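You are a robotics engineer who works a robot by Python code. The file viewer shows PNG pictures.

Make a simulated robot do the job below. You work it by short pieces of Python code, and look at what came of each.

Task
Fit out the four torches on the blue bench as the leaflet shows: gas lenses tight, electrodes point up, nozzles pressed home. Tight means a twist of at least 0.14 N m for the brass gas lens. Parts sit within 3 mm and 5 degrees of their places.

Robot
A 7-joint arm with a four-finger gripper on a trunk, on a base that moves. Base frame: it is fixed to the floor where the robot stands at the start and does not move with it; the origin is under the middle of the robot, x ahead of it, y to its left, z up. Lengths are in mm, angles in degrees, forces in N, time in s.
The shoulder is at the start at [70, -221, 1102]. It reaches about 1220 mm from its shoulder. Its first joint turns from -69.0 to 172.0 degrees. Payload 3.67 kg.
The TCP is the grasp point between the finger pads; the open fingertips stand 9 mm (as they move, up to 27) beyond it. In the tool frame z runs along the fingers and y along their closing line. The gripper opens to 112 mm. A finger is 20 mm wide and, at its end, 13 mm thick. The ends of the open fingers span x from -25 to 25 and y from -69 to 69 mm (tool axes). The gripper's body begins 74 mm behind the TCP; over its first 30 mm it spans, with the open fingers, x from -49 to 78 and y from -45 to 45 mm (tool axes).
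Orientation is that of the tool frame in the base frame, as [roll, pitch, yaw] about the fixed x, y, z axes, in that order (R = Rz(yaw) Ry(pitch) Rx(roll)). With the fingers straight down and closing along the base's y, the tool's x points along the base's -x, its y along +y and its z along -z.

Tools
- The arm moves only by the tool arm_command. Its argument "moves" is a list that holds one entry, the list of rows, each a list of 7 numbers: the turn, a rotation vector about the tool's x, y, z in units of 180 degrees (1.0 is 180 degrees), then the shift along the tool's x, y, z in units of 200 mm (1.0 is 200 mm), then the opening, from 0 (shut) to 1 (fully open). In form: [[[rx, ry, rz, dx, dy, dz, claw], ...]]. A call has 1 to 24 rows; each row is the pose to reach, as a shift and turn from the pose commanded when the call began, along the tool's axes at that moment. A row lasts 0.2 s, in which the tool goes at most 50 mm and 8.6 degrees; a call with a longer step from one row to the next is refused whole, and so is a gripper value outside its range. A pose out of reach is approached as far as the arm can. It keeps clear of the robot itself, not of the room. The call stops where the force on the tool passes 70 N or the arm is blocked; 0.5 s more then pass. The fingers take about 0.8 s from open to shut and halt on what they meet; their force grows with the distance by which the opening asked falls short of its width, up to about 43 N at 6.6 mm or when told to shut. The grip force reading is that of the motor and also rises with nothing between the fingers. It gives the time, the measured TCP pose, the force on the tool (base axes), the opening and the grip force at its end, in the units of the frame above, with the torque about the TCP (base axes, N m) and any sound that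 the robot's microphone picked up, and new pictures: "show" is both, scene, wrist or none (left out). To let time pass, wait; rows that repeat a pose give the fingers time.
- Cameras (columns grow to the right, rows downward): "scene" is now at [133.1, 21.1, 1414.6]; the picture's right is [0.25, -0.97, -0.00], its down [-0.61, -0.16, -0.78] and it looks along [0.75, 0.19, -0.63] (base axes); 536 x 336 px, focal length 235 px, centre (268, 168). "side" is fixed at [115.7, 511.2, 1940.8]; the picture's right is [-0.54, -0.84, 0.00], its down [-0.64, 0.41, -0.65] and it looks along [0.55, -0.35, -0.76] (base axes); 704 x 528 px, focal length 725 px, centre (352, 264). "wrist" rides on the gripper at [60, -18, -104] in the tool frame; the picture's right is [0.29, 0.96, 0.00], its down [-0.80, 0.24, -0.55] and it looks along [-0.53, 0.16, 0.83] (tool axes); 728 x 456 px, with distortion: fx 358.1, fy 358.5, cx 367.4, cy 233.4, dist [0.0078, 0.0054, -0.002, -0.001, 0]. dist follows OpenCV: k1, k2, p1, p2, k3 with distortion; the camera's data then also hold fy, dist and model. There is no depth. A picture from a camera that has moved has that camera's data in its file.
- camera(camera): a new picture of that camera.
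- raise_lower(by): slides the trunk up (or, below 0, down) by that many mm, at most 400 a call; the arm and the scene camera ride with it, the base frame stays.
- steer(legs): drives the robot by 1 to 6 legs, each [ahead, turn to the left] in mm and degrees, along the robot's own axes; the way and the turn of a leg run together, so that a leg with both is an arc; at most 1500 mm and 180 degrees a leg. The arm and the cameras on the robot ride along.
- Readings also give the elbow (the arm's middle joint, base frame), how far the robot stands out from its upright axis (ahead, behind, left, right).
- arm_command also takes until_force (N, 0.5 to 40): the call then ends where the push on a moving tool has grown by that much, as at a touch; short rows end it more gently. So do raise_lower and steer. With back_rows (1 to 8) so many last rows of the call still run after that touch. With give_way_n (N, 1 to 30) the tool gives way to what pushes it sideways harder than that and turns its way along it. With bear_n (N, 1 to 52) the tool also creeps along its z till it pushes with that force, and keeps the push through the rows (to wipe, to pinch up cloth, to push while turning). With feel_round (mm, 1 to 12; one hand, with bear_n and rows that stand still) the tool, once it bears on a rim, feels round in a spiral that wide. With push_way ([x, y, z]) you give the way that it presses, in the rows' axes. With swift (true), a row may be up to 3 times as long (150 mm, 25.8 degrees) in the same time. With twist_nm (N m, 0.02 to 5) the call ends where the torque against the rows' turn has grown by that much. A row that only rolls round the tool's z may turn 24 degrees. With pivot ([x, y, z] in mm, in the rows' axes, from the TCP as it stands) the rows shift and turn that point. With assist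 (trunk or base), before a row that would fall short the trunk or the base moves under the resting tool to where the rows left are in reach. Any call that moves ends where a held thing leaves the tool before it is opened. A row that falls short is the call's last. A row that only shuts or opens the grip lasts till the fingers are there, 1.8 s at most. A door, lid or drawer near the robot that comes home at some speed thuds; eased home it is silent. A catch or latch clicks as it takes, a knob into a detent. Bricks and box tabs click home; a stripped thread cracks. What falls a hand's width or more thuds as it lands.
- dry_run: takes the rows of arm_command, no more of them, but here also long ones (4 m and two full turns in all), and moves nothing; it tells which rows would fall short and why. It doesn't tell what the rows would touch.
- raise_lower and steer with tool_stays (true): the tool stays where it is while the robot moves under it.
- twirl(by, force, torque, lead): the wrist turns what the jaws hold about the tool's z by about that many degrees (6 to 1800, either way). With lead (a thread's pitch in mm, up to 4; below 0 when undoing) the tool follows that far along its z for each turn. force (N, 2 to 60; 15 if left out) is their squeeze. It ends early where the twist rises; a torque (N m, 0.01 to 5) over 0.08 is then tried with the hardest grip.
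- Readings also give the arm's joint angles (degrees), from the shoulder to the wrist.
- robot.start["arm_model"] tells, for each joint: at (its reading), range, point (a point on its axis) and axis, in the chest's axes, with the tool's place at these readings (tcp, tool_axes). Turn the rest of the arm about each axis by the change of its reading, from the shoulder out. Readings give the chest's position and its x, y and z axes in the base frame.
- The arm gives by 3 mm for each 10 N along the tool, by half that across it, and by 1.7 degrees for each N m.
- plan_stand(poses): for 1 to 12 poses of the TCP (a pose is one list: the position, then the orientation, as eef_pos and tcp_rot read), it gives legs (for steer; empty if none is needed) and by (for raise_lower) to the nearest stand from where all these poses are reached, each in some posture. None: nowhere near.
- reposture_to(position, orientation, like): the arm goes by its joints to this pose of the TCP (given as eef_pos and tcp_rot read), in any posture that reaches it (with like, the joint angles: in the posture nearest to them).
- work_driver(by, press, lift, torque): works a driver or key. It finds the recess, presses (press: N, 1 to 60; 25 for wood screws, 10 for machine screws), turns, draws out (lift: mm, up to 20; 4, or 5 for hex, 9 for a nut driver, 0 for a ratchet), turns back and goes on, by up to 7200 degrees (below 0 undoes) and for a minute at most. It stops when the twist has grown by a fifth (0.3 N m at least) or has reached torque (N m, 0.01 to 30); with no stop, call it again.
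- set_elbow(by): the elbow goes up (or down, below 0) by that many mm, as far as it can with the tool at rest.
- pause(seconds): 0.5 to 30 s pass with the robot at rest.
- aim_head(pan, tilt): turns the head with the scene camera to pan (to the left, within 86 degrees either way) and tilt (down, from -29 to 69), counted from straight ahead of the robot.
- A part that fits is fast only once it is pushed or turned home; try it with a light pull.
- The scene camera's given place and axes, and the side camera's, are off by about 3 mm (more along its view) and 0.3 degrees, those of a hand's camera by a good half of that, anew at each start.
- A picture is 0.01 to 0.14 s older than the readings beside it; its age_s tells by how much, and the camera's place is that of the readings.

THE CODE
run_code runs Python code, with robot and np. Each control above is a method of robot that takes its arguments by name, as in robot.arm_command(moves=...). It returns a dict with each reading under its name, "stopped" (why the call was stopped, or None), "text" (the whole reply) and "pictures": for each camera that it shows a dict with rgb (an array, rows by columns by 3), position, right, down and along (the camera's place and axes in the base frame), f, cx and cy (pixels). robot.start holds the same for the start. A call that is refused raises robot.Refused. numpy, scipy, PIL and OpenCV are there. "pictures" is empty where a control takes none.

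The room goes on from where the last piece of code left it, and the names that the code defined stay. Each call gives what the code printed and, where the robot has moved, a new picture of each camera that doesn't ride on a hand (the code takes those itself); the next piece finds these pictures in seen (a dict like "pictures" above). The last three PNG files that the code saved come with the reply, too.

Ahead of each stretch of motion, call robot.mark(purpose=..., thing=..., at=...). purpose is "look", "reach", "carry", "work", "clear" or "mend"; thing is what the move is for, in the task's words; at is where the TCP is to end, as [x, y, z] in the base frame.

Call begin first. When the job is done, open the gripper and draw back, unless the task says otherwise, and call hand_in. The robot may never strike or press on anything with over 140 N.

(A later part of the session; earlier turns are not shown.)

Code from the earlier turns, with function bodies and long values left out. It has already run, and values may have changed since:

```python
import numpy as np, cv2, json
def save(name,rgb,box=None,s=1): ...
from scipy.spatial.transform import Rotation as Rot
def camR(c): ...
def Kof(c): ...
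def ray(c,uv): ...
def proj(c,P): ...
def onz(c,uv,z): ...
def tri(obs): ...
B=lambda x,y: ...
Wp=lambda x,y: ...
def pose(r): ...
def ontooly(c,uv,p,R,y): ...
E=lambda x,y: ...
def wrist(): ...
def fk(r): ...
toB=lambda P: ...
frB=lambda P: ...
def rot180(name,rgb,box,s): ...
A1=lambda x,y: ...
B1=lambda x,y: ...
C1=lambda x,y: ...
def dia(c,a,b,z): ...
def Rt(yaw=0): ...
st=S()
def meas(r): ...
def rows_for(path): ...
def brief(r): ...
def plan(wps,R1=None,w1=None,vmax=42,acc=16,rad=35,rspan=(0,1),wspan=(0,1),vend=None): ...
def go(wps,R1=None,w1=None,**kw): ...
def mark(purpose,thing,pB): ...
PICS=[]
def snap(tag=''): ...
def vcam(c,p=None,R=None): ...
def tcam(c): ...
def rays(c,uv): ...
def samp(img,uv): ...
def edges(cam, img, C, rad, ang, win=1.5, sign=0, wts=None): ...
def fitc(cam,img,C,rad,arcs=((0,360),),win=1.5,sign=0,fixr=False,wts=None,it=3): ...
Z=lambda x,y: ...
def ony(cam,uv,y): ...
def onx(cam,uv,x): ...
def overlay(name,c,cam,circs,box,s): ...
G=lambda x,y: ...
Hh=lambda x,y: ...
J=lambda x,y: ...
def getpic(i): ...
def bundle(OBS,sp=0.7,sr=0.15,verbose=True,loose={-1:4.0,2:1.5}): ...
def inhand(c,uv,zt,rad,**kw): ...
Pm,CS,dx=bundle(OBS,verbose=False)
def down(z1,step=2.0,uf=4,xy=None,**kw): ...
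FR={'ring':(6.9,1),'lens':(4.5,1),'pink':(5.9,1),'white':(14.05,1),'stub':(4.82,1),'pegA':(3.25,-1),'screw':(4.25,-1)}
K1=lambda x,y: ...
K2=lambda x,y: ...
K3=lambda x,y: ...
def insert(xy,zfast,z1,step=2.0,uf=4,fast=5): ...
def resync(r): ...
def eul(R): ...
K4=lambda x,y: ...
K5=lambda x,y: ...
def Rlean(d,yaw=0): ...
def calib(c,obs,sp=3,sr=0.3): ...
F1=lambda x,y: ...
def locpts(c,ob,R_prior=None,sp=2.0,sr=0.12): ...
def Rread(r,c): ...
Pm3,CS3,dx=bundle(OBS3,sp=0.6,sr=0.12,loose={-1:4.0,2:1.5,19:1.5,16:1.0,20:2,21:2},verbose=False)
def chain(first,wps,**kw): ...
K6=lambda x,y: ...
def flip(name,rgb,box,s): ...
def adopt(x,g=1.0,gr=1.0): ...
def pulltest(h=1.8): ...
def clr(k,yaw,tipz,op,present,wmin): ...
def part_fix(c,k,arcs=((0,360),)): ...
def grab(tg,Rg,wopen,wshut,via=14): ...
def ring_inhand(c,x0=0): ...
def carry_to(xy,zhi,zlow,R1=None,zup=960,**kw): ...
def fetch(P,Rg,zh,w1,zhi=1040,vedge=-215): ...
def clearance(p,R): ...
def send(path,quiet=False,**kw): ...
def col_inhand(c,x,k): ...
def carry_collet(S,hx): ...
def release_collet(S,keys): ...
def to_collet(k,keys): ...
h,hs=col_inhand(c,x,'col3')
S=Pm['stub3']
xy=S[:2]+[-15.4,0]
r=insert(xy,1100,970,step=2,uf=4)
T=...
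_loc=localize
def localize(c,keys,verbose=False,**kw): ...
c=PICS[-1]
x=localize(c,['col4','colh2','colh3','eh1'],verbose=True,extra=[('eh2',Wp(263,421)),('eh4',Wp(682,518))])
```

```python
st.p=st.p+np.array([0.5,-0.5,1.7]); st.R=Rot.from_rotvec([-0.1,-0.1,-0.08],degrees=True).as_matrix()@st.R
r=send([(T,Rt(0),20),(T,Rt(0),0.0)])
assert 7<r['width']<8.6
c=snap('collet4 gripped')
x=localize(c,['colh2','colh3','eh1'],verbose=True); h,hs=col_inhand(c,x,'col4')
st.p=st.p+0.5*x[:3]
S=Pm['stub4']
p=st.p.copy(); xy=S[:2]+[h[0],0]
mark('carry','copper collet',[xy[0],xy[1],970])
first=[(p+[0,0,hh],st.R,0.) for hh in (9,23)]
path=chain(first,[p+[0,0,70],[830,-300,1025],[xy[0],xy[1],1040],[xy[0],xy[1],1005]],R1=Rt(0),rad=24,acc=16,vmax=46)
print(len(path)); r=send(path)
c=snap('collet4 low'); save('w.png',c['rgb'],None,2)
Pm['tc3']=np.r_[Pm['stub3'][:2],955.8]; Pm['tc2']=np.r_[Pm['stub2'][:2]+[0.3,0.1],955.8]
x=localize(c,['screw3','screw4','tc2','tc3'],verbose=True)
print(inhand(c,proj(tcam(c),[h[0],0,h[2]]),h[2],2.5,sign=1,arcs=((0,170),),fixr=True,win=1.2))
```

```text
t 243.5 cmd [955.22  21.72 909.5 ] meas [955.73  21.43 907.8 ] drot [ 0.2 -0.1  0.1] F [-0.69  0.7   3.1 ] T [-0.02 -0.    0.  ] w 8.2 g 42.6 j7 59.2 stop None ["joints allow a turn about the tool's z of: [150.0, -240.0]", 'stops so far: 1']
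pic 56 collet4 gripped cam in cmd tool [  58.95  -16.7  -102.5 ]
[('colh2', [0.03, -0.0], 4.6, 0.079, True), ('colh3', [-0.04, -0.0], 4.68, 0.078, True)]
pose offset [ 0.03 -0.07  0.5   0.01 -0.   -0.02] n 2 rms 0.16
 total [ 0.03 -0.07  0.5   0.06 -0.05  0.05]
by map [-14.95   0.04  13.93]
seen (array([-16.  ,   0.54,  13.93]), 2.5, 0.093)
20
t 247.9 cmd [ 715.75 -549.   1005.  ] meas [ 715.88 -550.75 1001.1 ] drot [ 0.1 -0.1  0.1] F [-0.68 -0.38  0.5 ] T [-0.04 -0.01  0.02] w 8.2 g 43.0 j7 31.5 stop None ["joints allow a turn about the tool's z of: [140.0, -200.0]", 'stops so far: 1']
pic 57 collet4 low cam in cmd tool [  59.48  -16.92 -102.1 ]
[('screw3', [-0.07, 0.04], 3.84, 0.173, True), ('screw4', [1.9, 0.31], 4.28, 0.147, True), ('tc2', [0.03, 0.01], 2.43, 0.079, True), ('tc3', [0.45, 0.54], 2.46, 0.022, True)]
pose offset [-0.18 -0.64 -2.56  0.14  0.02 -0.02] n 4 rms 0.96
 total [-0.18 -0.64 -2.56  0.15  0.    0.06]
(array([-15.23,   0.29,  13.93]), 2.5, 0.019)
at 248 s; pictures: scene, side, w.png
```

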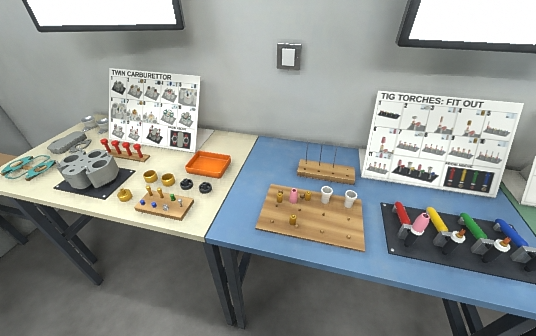

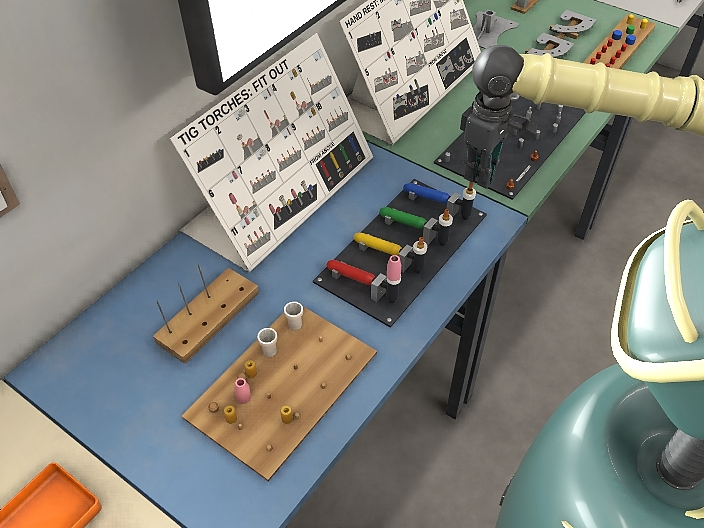

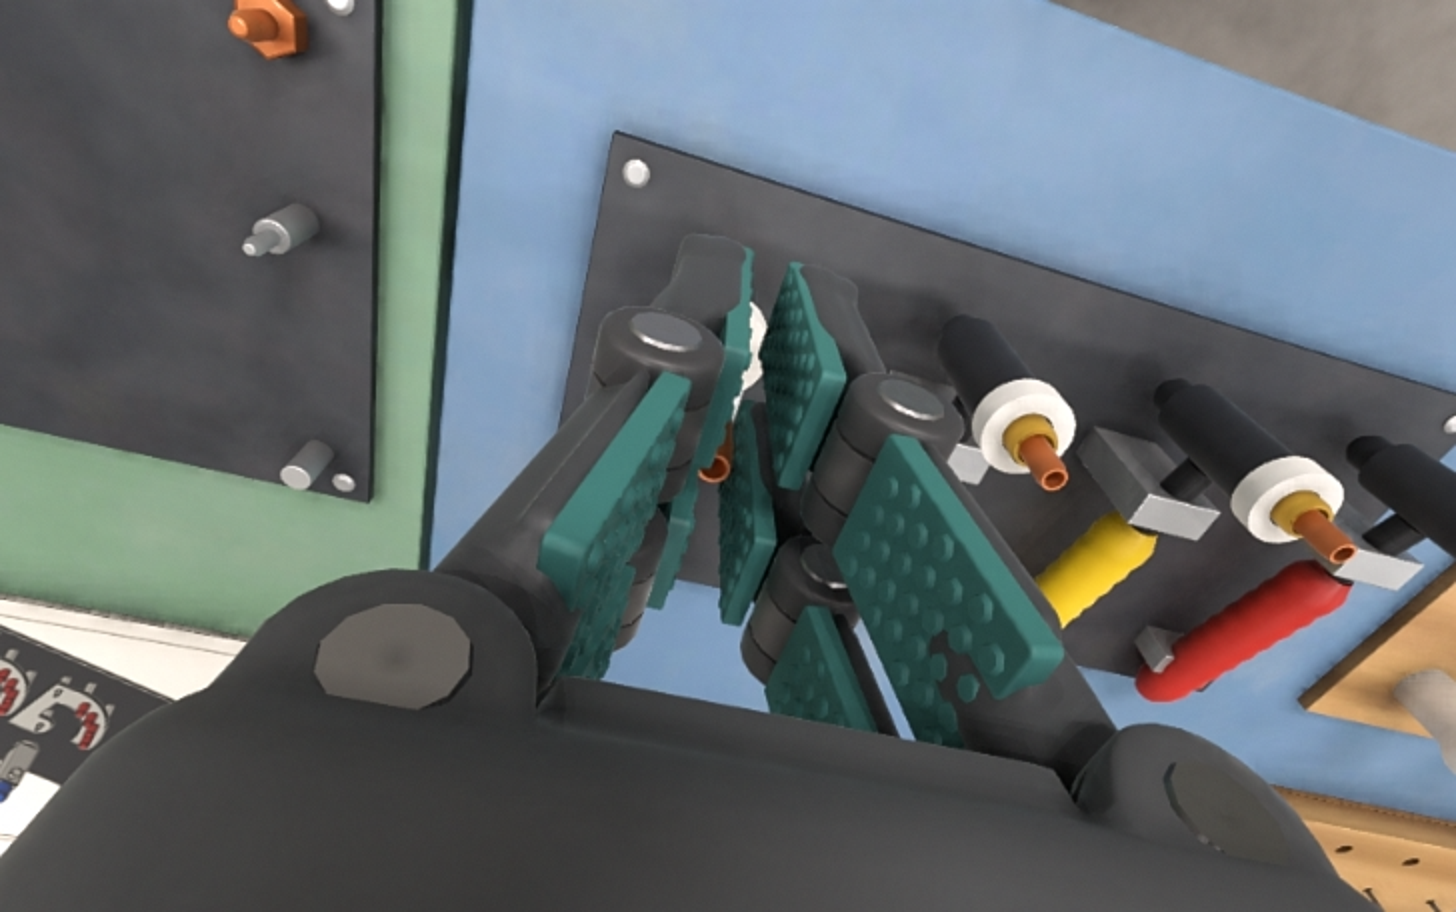

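```python
c44=PICS[44]; c53=PICS[53]
Pm['gscrew']=tri([(c44['fit'],Wp(319,516)),(c53['fit'],Wp(107,429))])[0]; Pm['gstud']=tri([(c44['fit'],Wp(266,512)),(c53['fit'],Wp(33,418))])[0]; Pm['pc']=tri([(c44['fit'],Wp(608,138)),(c53['fit'],Wp(318,38))])[0]
print(Pm['gscrew'],Pm['gstud'],Pm['pc'])
x=localize(c,['screw3','stub3','stub2','tc2','tc3'],verbose=True,arcs={'stub3':((170,330),),'stub2':((190,340),)},extra=[('gscrew',Wp(343,482)),('gstud',Wp(295,476)),('pc',Wp(615,130))])
st.p=st.p+np.array([0.85*x[0],0.8*x[1]+0.1,0.8*x[2]]); xy=S[:2]+[-15.1,0]
r=insert(xy,1100,970,step=2,uf=4)
```

```text
[ 869.11 -675.53  856.69] [ 854.66 -684.46  876.09] [ 702.29 -593.31  853.83]
[('screw3', [0.13, -0.09], 3.84, 0.171, True), ('stub3', [0.03, 0.11], 4.93, 0.039, True), ('stub2', [-0.16, 0.15], 5.03, 0.085, True), ('tc2', [-0.12, -0.31], 2.43, 0.076, True), ('tc3', [0.37, 0.13], 2.46, 0.011, True)]
pose offset [ 0.26 -0.53 -2.65  0.11 -0.02  0.09] n 8 rms 0.96
 total [ 0.26 -0.53 -2.65  0.11 -0.04  0.17]
t 251.6 cmd [ 715.6 -549.   970. ] meas [ 716.11 -549.88  970.2 ] drot [ 0.3 -0.1  0.1] F [-0.26  0.42  0.3 ] T [0.05 0.02 0.  ] w 8.2 g 42.5 j7 31.5 stop None ["joints allow a turn about the tool's z of: [140.0, -200.0]", 'stops so far: 1']
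at 252 s; pictures: scene, side
```

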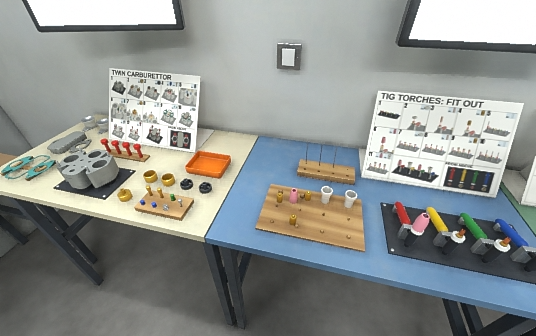

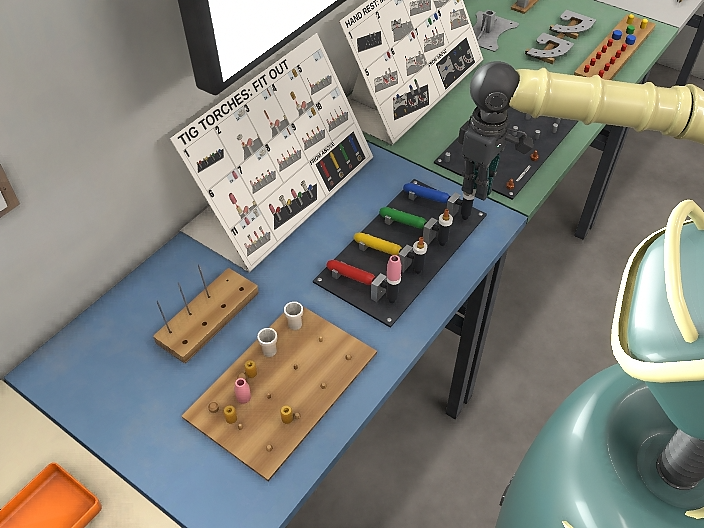

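```python
x=release_collet(S,['screw3','tc3'])
st.p=st.p+0.5*x[:3]; st.R=Rot.from_rotvec([0.12,0,0.05],degrees=True).as_matrix()@st.R
k='lens2'; Rg=Rt(0); P=Pm[k]; T=np.r_[P[:2],892.7]+Rg@np.array([0.5,0,0])
mark('reach','brass gas lens',T)
r=fetch(T,Rg,928,30)
c=snap('lens2 hover'); save('w.png',c['rgb'],None,2)
x=localize(c,['lens2','pegA2','pegA3','pegA4','lens3','lens4','pink2'],verbose=True)
```

```text
pic 58 collet released cam in cmd tool [  58.73  -18.12 -103.8 ]
pose offset [ 0.35 -0.51 -0.53 -0.03 -0.04  0.05] n 2 rms 0.35
 total [ 0.35 -0.51 -0.53  0.17 -0.06  0.11]
collet top [ 730.7  -549.48  955.76] (2.57, 0.008)
t 256.6 cmd [731.76  25.39 928.  ] meas [733.78  24.4  926.6 ] drot [ 0.   0.3 -0.1] F [-0.01 -0.85  0.3 ] T [-0.02 -0.    0.  ] w 29.4 g 0.0 j7 82.9 stop None ["joints allow a turn about the tool's z of: [140.0, -260.0]", 'stops so far: 1']
pic 59 lens2 hover cam in cmd tool [  58.94  -16.29 -103.8 ]
[('lens2', [0.05, -0.01], 4.54, 0.003, True), ('pegA2', [-0.03, 0.01], 3.39, 0.077, True), ('pegA3', [-0.03, 0.04], 3.27, 0.081, True), ('pegA4', [-0.0, -0.04], 3.28, 0.07, True), ('lens3', [1.51, 0.41], 3.9, 0.225, False), ('lens4', [-0.15, 0.52], 4.05, 0.231, False), ('pink2', [0.05, 0.02], 5.98, 0.074, True)]
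pose offset [ 0.92 -0.11 -1.85 -0.01  0.    0.04] n 5 rms 0.34
 total [ 0.92 -0.11 -1.85 -0.12  0.21 -0.05]
at 257 s; pictures: scene, side, a.png, w.png
```

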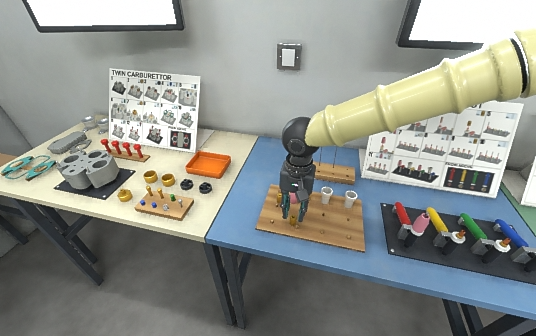

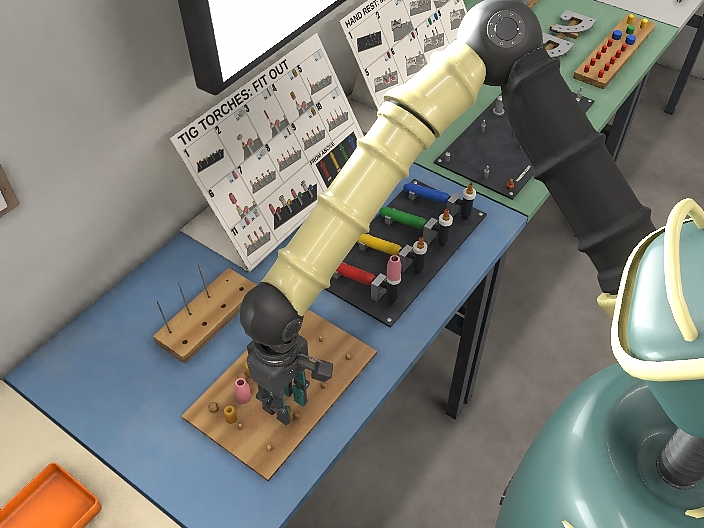

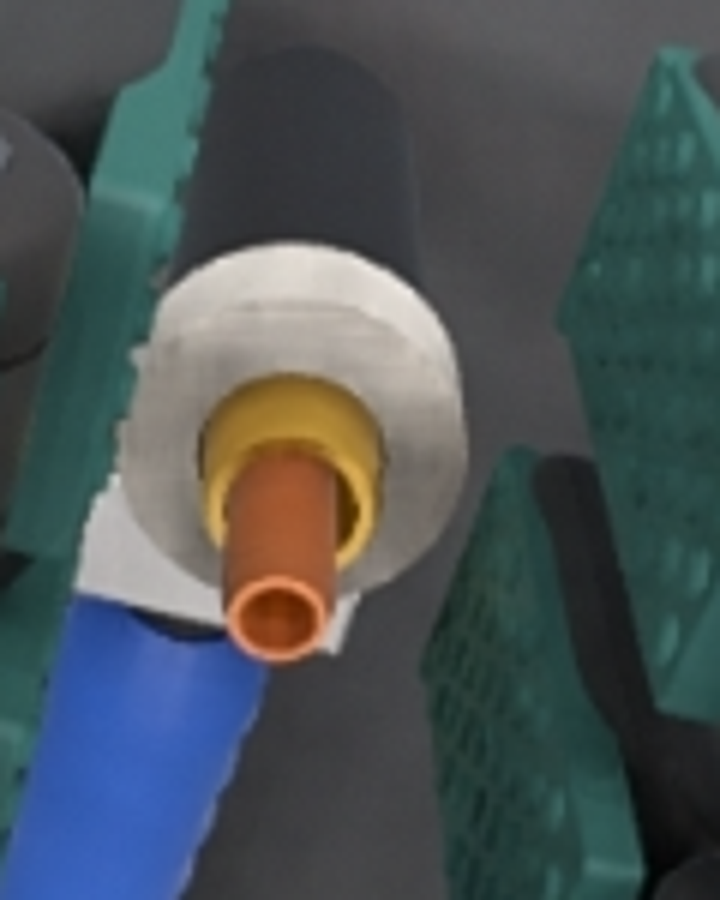

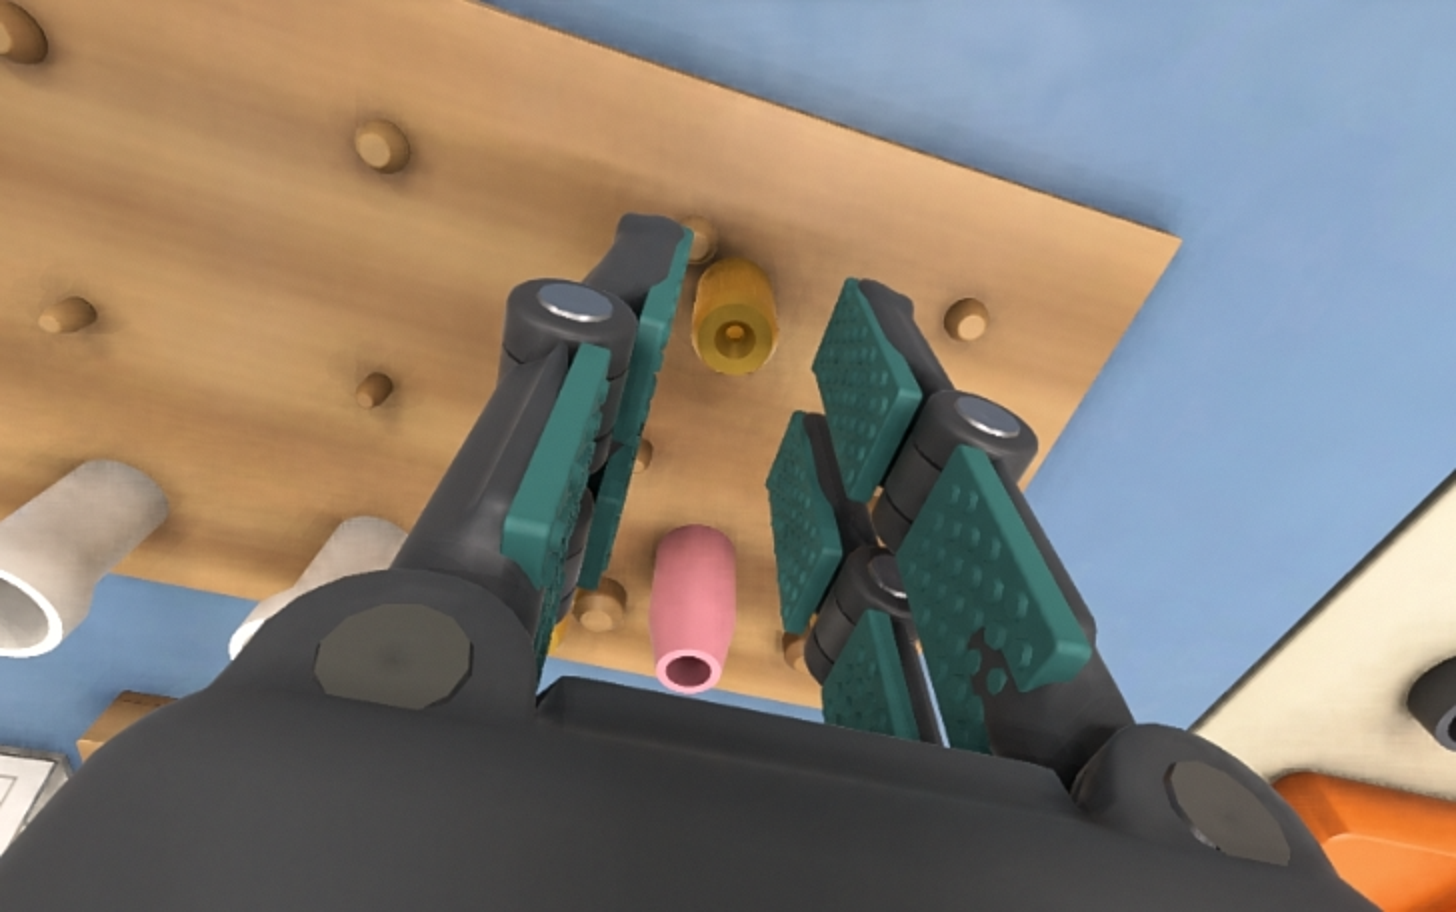

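```python
st.p=st.p+np.array([0.7,-0.1,-1.4]); T[2]=894
r=grab(T,Rg,28,8)
assert 14<r['width']<17
c=snap('lens2 gripped'); x=localize(c,['pegA2','pegA4','pegA1'])
zt=c['cp'][2]+x[2]-P[2]; print('top at',zt)
def lens_inhand(c,zt):
    o=inhand(c,proj(tcam(c),[-0.6,0,zt]),zt,4.55,sign=1,arcs=((-10,200),),win=1.2); print(o); return o[0]
S=Pm['stub2']; xy=S[:2]+[-0.6,0]
mark('carry','brass gas lens',[xy[0],xy[1],977])
r=carry_to(xy,1052,1003,zup=960)
c=snap('lens2 low'); save('w.png',c['rgb'],None,2); hl=lens_inhand(c,zt)
x=localize(c,['tc3','stub3','noz1','screw1','pegA1'],verbose=True,arcs={'stub3':((60,250),)})
```

```text
t 258.0 cmd [731.76  25.39 894.  ] meas [732.31  25.29 894.2 ] drot [ 0.1 -0.  -0. ] F [0.2  0.78 0.3 ] T [-0.03 -0.02  0.03] w 15.6 g 23.5 j7 84.9 stop None ["joints allow a turn about the tool's z of: [130.0, -260.0]", 'stops so far: 1']
pic 60 lens2 gripped cam in cmd tool [  59.    -17.01 -104.5 ]
pose offset [ 0.3   0.33  0.51 -0.   -0.    0.01] n 2 rms 0.12
 total [ 0.3   0.33  0.51 -0.02 -0.06 -0.02]
top at 10.83609523372138
t 261.5 cmd [ 729.5  -368.76 1003.  ] meas [ 730.15 -368.8  1004.5 ] drot [-0.1  0.1 -0.1] F [-0.3   0.33 -0.2 ] T [-0.01 -0.04 -0.01] w 15.4 g 42.9 j7 50.6 stop None ["joints allow a turn about the tool's z of: [210.0, -220.0]", 'stops so far: 1']
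pic 61 lens2 low cam in cmd tool [  58.47  -15.83 -105.2 ]
(array([-0.38, -0.11, 10.84]), 4.54, 0.002)
[('tc3', [0.28, 0.0], 2.53, 0.005, True), ('stub3', [-0.1, -0.02], 4.87, 0.001, True), ('noz1', [-0.14, -0.09], 5.98, 0.002, True), ('screw1', [0.36, -0.33], 4.09, 0.081, True), ('pegA1', [0.06, 0.21], 3.28, 0.076, True)]
pose offset [ 0.93  0.36  0.77 -0.08  0.07 -0.09] n 5 rms 0.96
 total [ 0.93  0.36  0.77 -0.21  0.14 -0.15]
at 261 s; pictures: scene, side, w.png
```

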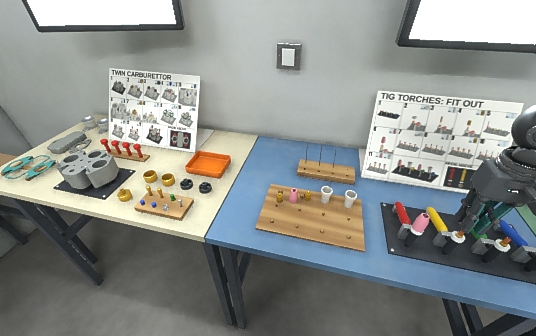

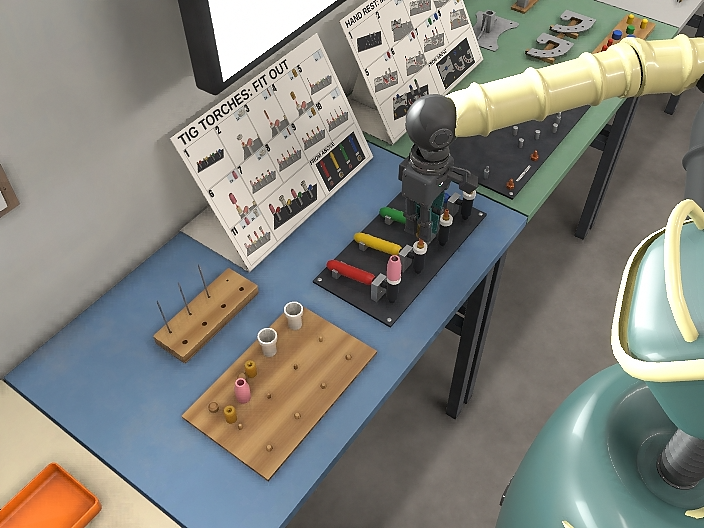

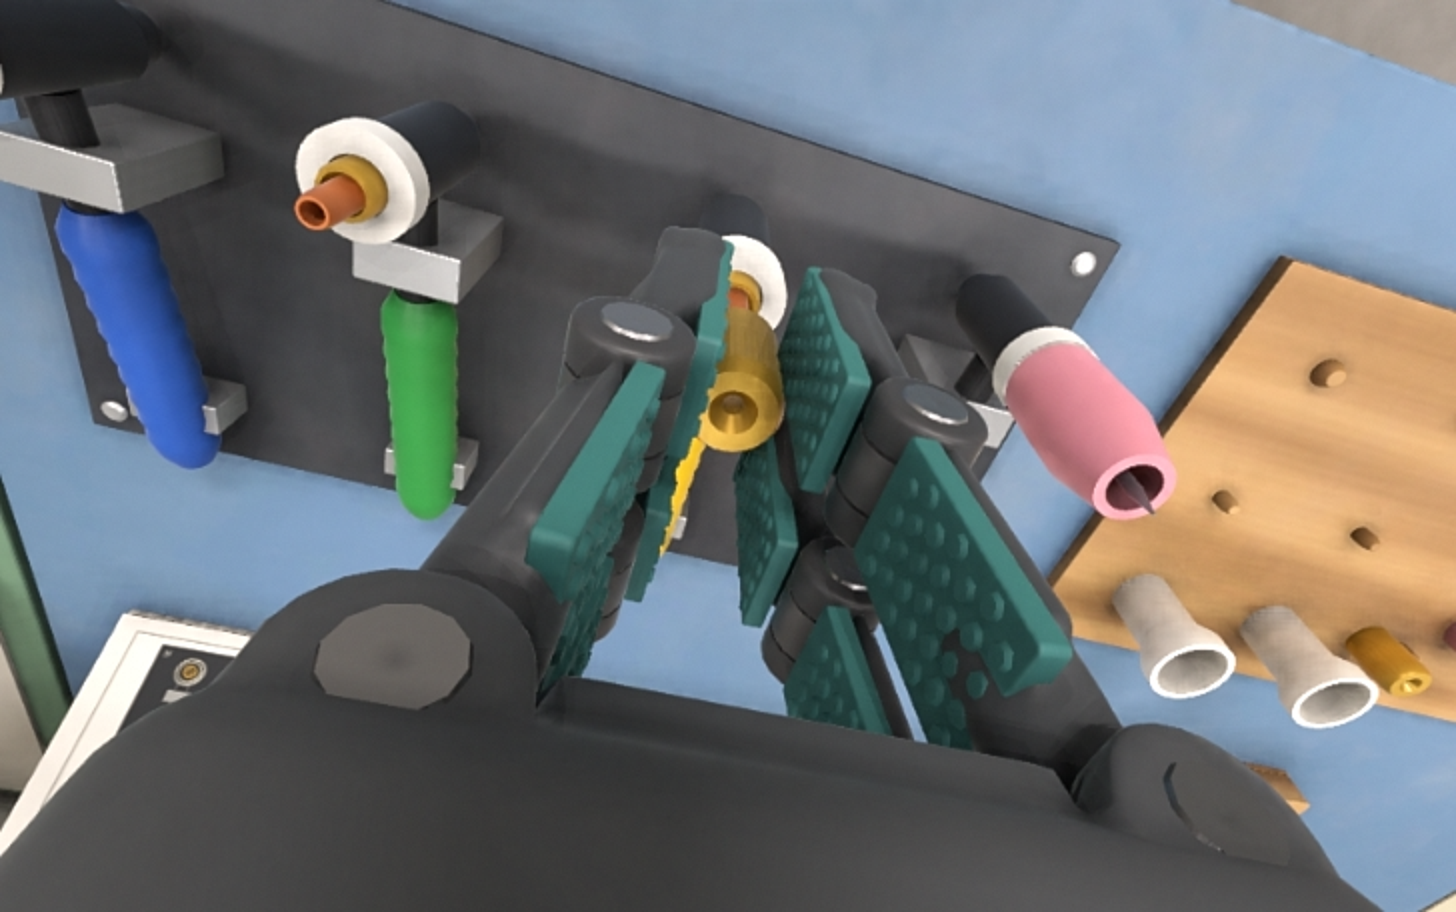

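```python
st.p=st.p+np.array([0.7,0.15,0.6]); xy=S[:2]+[-0.45,0]
r=insert(xy,986,972,step=1.5,uf=4)
c=snap('lens2 on'); save('a.png',c['rgb'],(310,110,430,260),6)
x=localize(c,['tc3','noz1','screw1','pegA1']); print('lens top z',st.p[2]+x[2]-zt)
```

```text
t 264.3 cmd [ 729.65 -368.76  976.9 ] meas [ 729.09 -368.49  976.9 ] drot [-0.2  0.1  0. ] F [ 0.79 -1.27 -1.5 ] T [-0.05 -0.04  0.01] w 15.4 g 42.4 j7 51.1 stop stopped in row 12: the force on the tool changed by as much as was asked; the commanded pose now lies on the row's line, as far along as the tool got ["joints allow a turn about the tool's z of: [210.0, -220.0]", 'stops so far: 1', "stopped in row 12: the force on the tool changed by as much as was asked; the commanded pose now lies on the row's line, as far along as the tool got"]
pic 62 lens2 on cam in cmd tool [  59.28  -15.89 -104.6 ]
pose offset [-0.23  0.22  1.11 -0.12  0.12 -0.17] n 4 rms 0.91
 total [-0.23  0.22  1.11 -0.32  0.2  -0.18]
lens top z 967.1738195368343
at 264 s; pictures: scene, side, a.png
```

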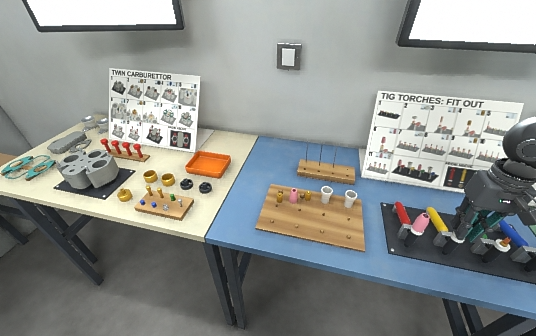

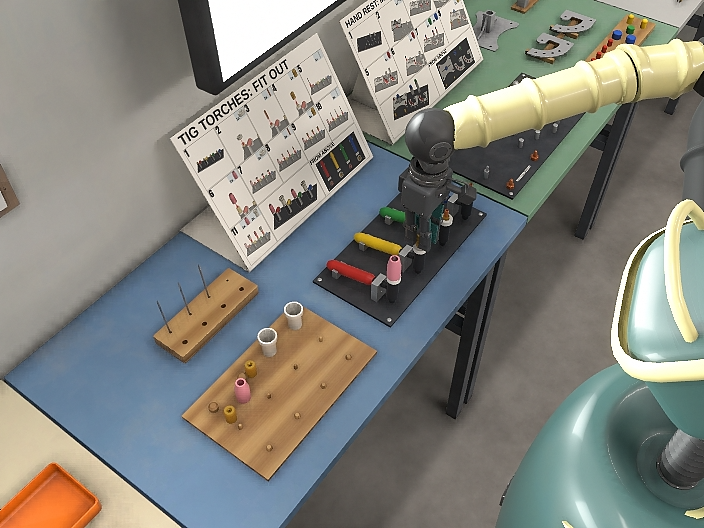

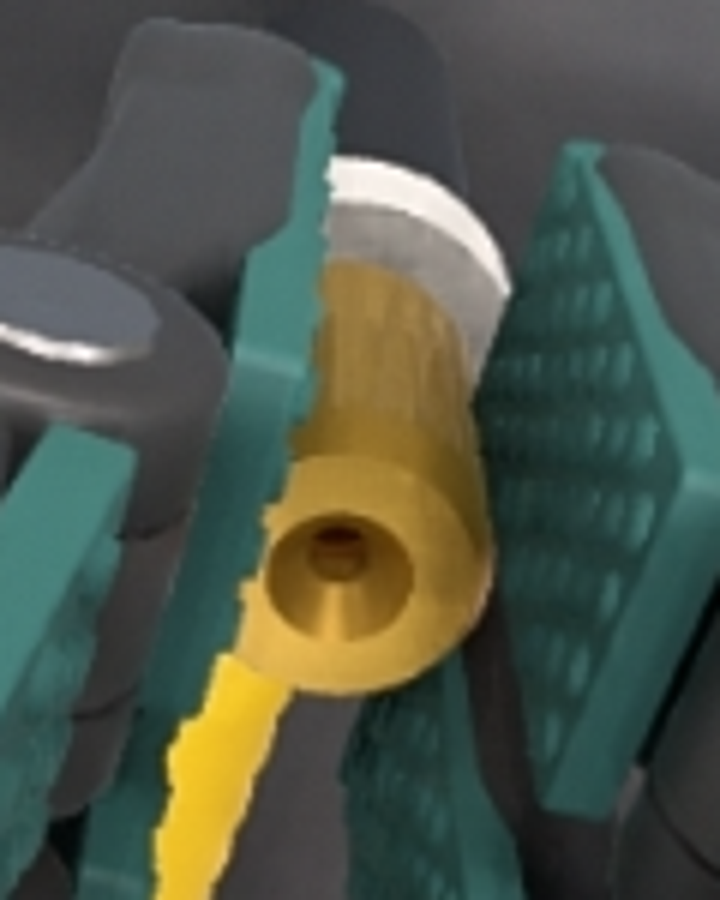

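```python
mark('work','brass gas lens',[xy[0],xy[1],973])
def tw(by):
    r=robot.twirl(by=by,force=20,torque=0.2,lead=1.25); resync(r)
    print(r['clock'],st.p,eul(st.R),'rolled',r.get('fingers rolled'),'strokes',r.get('strokes'),'stop',r['stopped'],r['joint angles'],[l for l in r['text'].split('\n') if 'heard' in l or 'leant' in l or 'stops' in l]); return r
r=tw(1800)
c=snap('twirled'); save('a.png',c['rgb'],(310,110,430,260),6)
```

```text
325.4 [ 729.6 -370.2  974.5] [ -0.5   0.9 168.2] rolled 1090.0 strokes 7 stop None [154.6, -14.0, -24.9, 127.0, 37.4, -39.6, 143.7] ['stops so far: 1']
pic 63 twirled cam in cmd tool [  59.97  -21.88 -105.28]
at 325 s; pictures: scene, side, a.png
```

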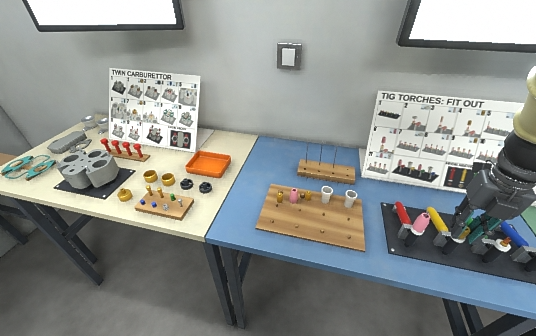

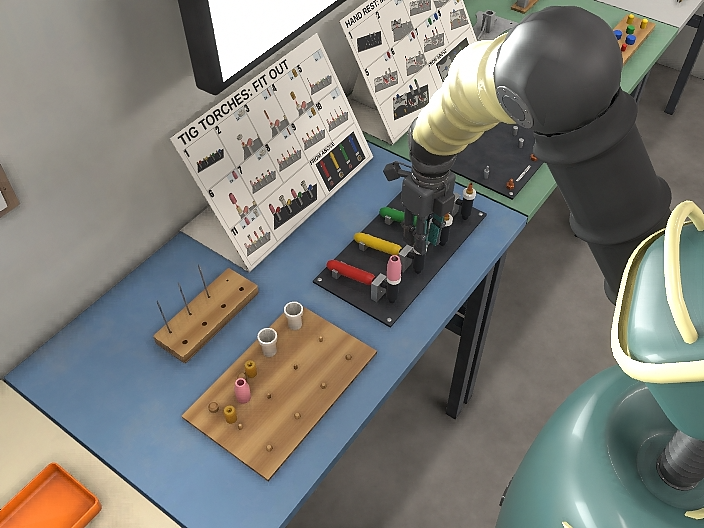

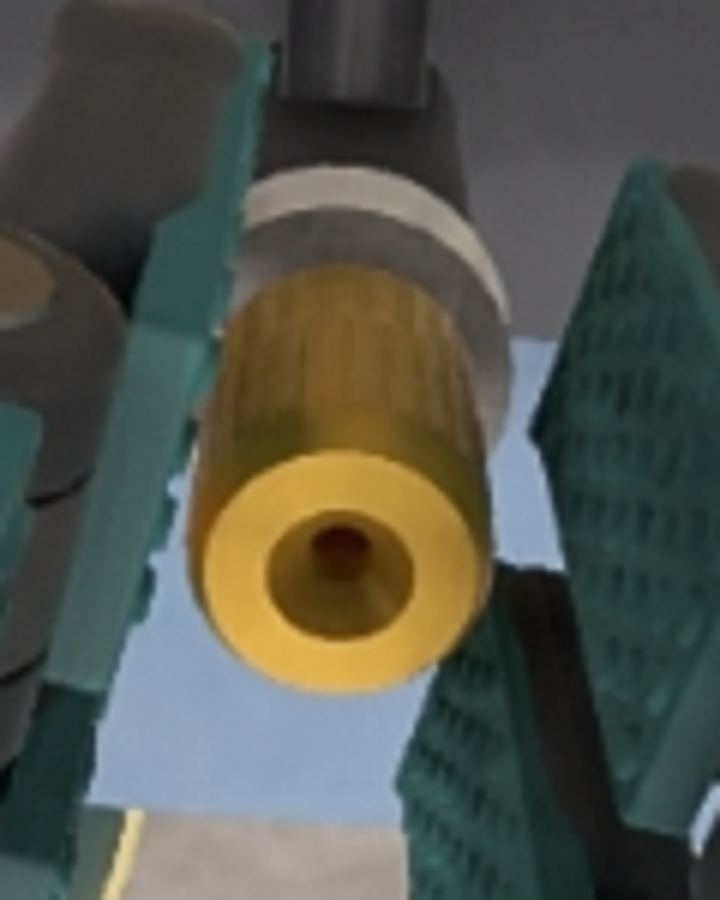

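```python
r=tw(900)
c=snap('twirled'); save('w.png',c['rgb'],None,2); print(eul(Rread(r,c)),toB(fk(r)[0]))
```

```text
365.7 [ 729.65 -369.25  973.9 ] [ 0.3 -0.9 -4.5] rolled 347.0 strokes 5 stop the twist at the wrist rose to the torque asked for [163.1, 21.3, -3.2, 127.1, -32.4, -37.4, 21.4] ['stops so far: 1']
pic 64 twirled cam in cmd tool [  59.37  -16.24 -103.73]
[ 0.19 -0.88 -4.55] [ 729.27 -370.73  973.02]
at 366 s; pictures: scene, side, w.png
```

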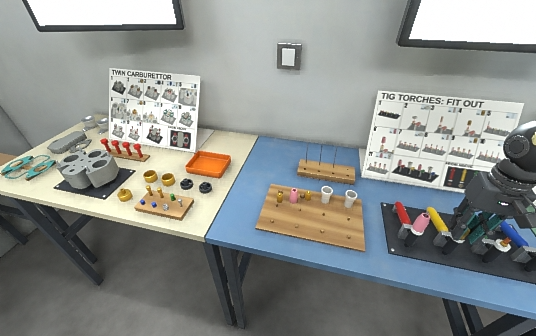

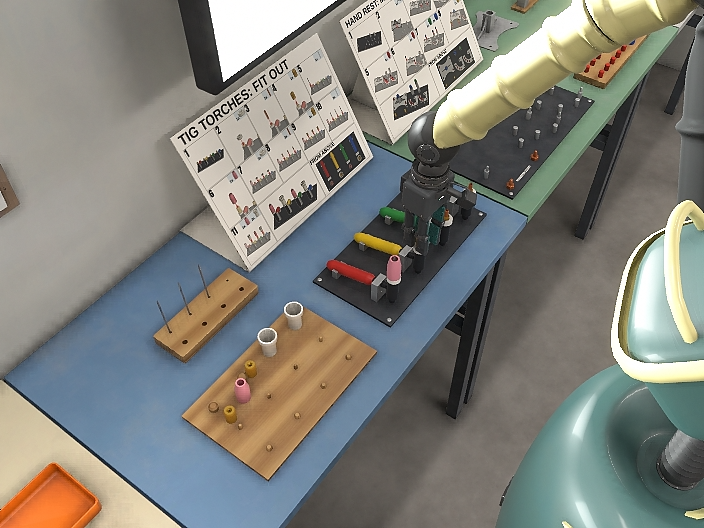

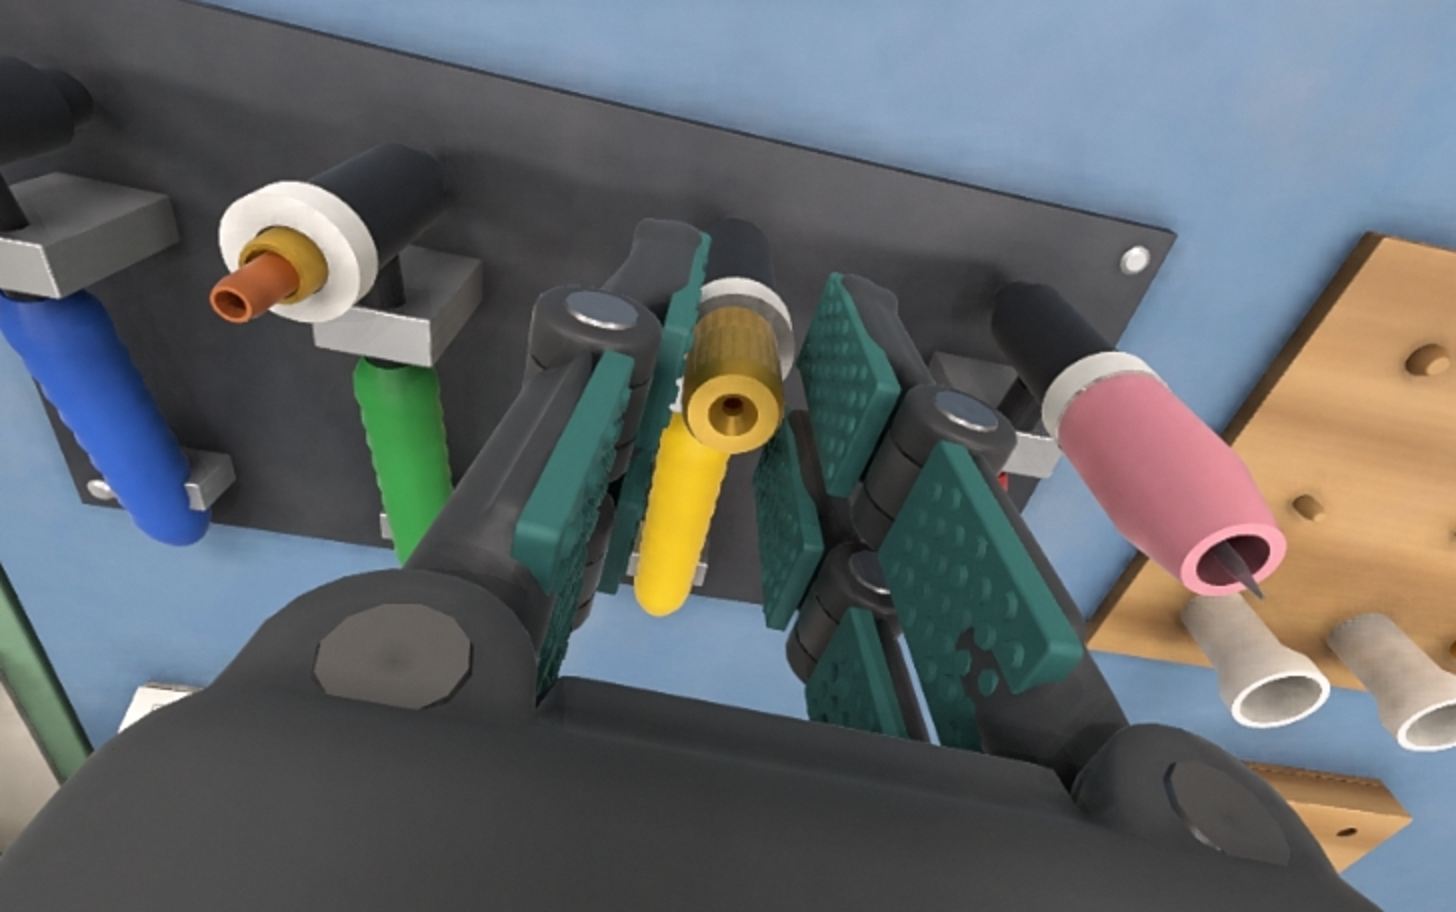

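```python
FR['tl']=(4.53,1)
for j in (1,2,3,4): Pm['tl%d'%j]=np.r_[Pm['stub%d'%j][:2],963.0]
Pm['tc3']=np.r_[Pm['stub3'][:2]+[0.3,0.1],955.8]; Pm['tc4']=np.r_[Pm['stub4'][:2]+[0,-0.4],955.8]
def refix(keys,**kw):
    c=PICS[-1]; c['cR']=Rread(st.r,c); c['cR0']=c['cR']; x=localize(c,keys,verbose=True,**kw)
    st.p=c['cp']+x[:3]; st.R=Rot.from_rotvec(x[3:],degrees=True).as_matrix()@c['cR0']; print(st.p,eul(st.R))
refix(['tl2','tc3','noz1','screw1','pegA1'])
print('pegC3',tri([(CS3[19],Wp(1190,108)),(PICS[59]['fit'],Wp(596,614))]),'pegC4',tri([(CS3[19],Wp(1391,172)),(CS3[0],B1(660,1010))]))
k='lens4'; Rg=Rt(15); P=Pm[k]; T=np.r_[P[:2],898.5]+Rg@np.array([0.5,0,0])
mark('reach','brass gas lens',T)
r=fetch(T,Rg,942,27)
c=snap('lens4 hover'); save('w.png',c['rgb'],None,2)
x=localize(c,['lens4','lens3','pink2','white1','white2'],verbose=True,sp=4)
```

```text
[('tl2', [-0.07, 0.09], 4.54, 0.004, True), ('tc3', [0.07, -0.05], 2.54, 0.01, True), ('noz1', [-0.06, -0.09], 5.98, 0.008, True), ('screw1', [0.53, -0.13], 4.27, 0.075, True), ('pegA1', [0.03, 0.23], 3.18, 0.087, True)]
pose offset [-0.36  0.69 -0.54 -0.05  0.07 -0.1 ] n 5 rms 0.8
 total [-0.36  0.69 -0.54 -0.05  0.07 -0.1 ]
[ 729.29 -368.56  973.36] [ 0.14 -0.81 -4.65]
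pegC3 (array([844.26,  12.49, 864.37]), [0.56, 0.56]) pegC4 (array([842.67,  84.57, 865.4 ]), [0.07, 0.07])
t 369.3 cmd [838.62  -5.52 942.  ] meas [838.73  -5.9  943.3 ] drot [ 0.32 -0.02 -0.4 ] F [-1.22 -0.38  0.6 ] T [ 0.02 -0.01  0.02] w 26.7 g 0.1 j7 25.2 stop None ["joints allow a turn about the tool's z of: [60.0, -230.0]", 'stops so far: 1']
pic 65 lens4 hover cam in cmd tool [  59.1  -17.5 -105.6]
[('lens4', [-0.24, 0.06], 4.52, 0.073, True), ('lens3', [0.16, 0.08], 4.48, 0.075, True), ('pink2', [-0.13, -0.08], 5.94, 0.079, True), ('white2', [0.14, -0.01], 14.17, 0.007, True)]
pose offset [ 1.36 -0.04  0.62  0.03  0.   -0.03] n 4 rms 0.82
 total [ 1.36 -0.04  0.62  0.22 -0.1  -0.31]
at 369 s; pictures: scene, side, w.png
```

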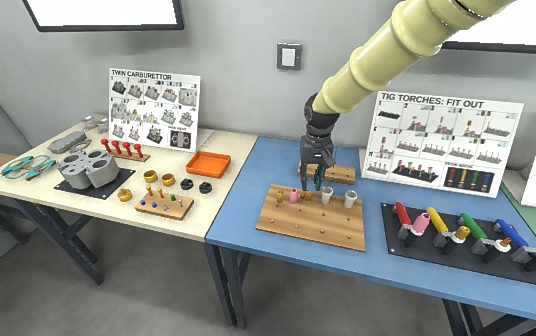

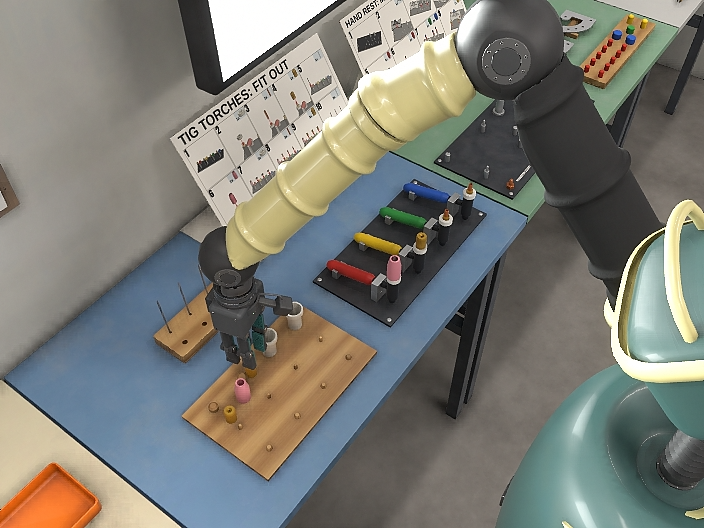

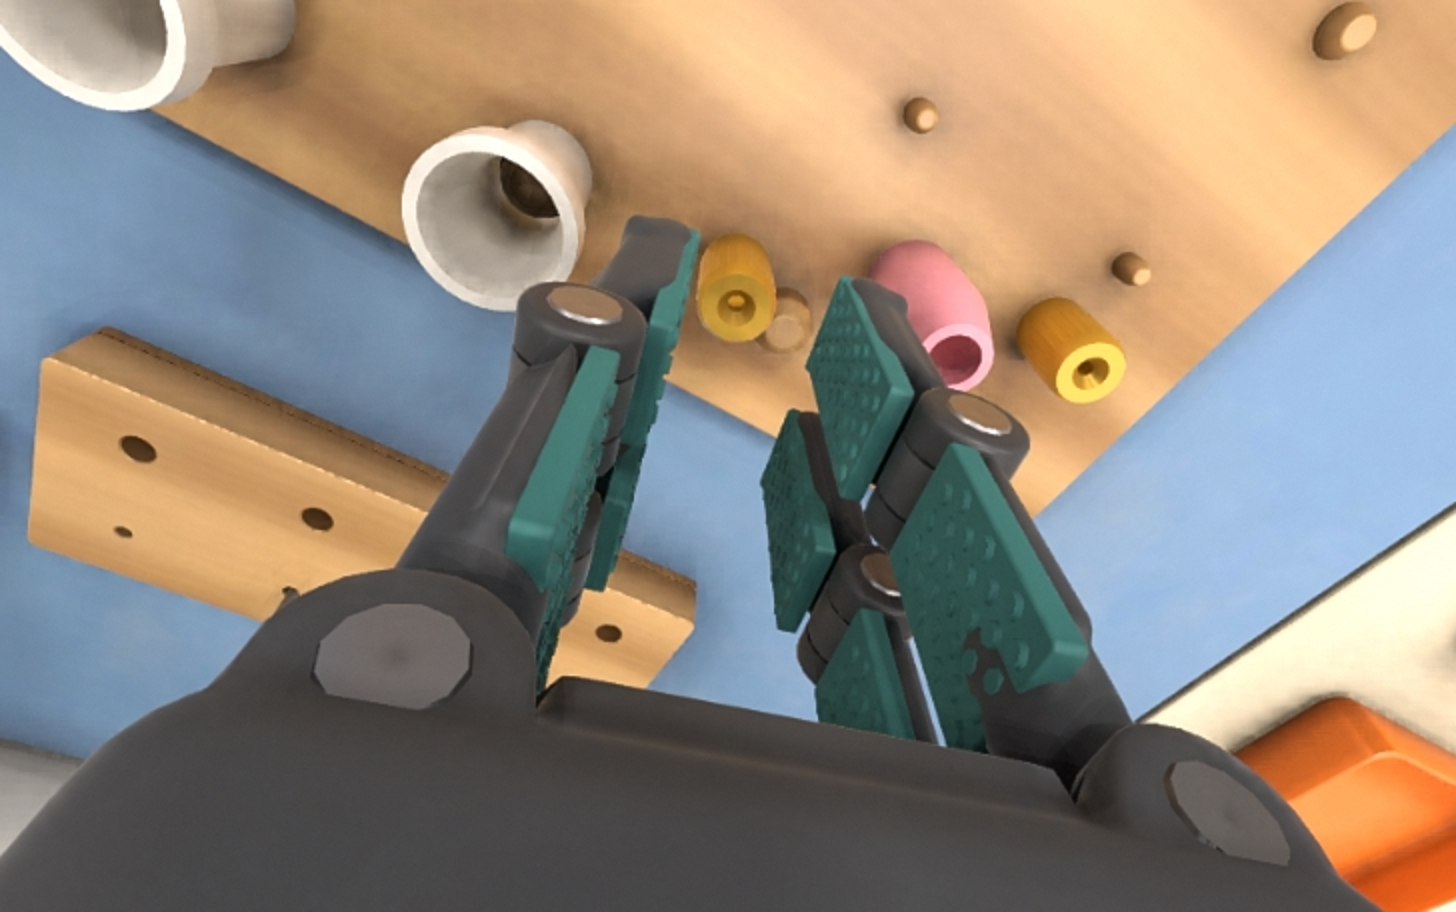

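```python
st.p=st.p+np.array([1.2,0,0.5]); st.R=Rot.from_rotvec([0.15,-0.05,-0.25],degrees=True).as_matrix()@st.R; T[2]=897
r=grab(T,Rg,27,8)
assert 14<r['width']<17 and abs(r['contact_force'][2])<5
c=snap('lens4 gripped'); x=localize(c,['lens3','white2','pink2'],verbose=True)
zt=c['cp'][2]+x[2]-P[2]; print('top at',zt)
S=Pm['stub3']; xy=S[:2]+[-0.5,0]
mark('carry','brass gas lens',[xy[0],xy[1],980])
r=carry_to(xy,1056,1006,zup=985)
c=snap('lens4 low'); save('w.png',c['rgb'],None,2); hl=lens_inhand(c,zt)
x=localize(c,['tc4','stub4','tl2','noz1','screw1','screw3'],verbose=True,arcs={'stub4':((60,250),)})
```

```text
t 371.3 cmd [838.62  -5.52 897.  ] meas [838.52  -5.61 897.2 ] drot [-0.02 -0.32  0.1 ] F [-0.13 -0.06  0.1 ] T [-0.04  0.01 -0.04] w 15.0 g 27.0 j7 26.0 stop None ["joints allow a turn about the tool's z of: [60.0, -230.0]", 'stops so far: 1']
pic 66 lens4 gripped cam in cmd tool [  60.19  -15.09 -105.7 ]
[('lens3', [0.09, 0.15], 4.5, 0.006, True), ('white2', [0.01, 0.0], 14.18, 0.005, True), ('pink2', [-0.11, -0.12], 6.04, 0.076, True)]
pose offset [-0.6   0.54  0.03 -0.05  0.01  0.01] n 3 rms 0.6
 total [-0.6   0.54  0.03 -0.15 -0.16  0.08]
top at 13.352382549047888
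t 375.3 cmd [ 729.9 -458.9 1006. ] meas [ 730.46 -460.09 1005.3 ] drot [0.1 0.  0.4] F [-0.15  0.17 -0.5 ] T [-0.04 -0.02 -0.03] w 15.0 g 26.9 j7 -2.7 stop None ["joints allow a turn about the tool's z of: [160.0, -210.0]", 'stops so far: 1']
pic 67 lens4 low cam in cmd tool [  59.4   -16.65 -104.  ]
(array([-0.13, -0.13, 13.35]), 4.5, 0.008)
[('tc4', [0.07, -0.09], 2.51, 0.005, True), ('stub4', [-0.05, 0.09], 4.91, 0.006, True), ('tl2', [-0.08, -0.0], 4.52, 0.076, True), ('screw1', [0.55, 0.18], 4.29, 0.081, True), ('screw3', [-0.36, 0.13], 3.76, 0.202, False)]
pose offset [-0.11 -0.83 -0.11  0.04  0.07  0.01] n 4 rms 0.62
 total [-0.11 -0.83 -0.11  0.01  0.05  0.26]
at 375 s; pictures: scene, side, w.png
```

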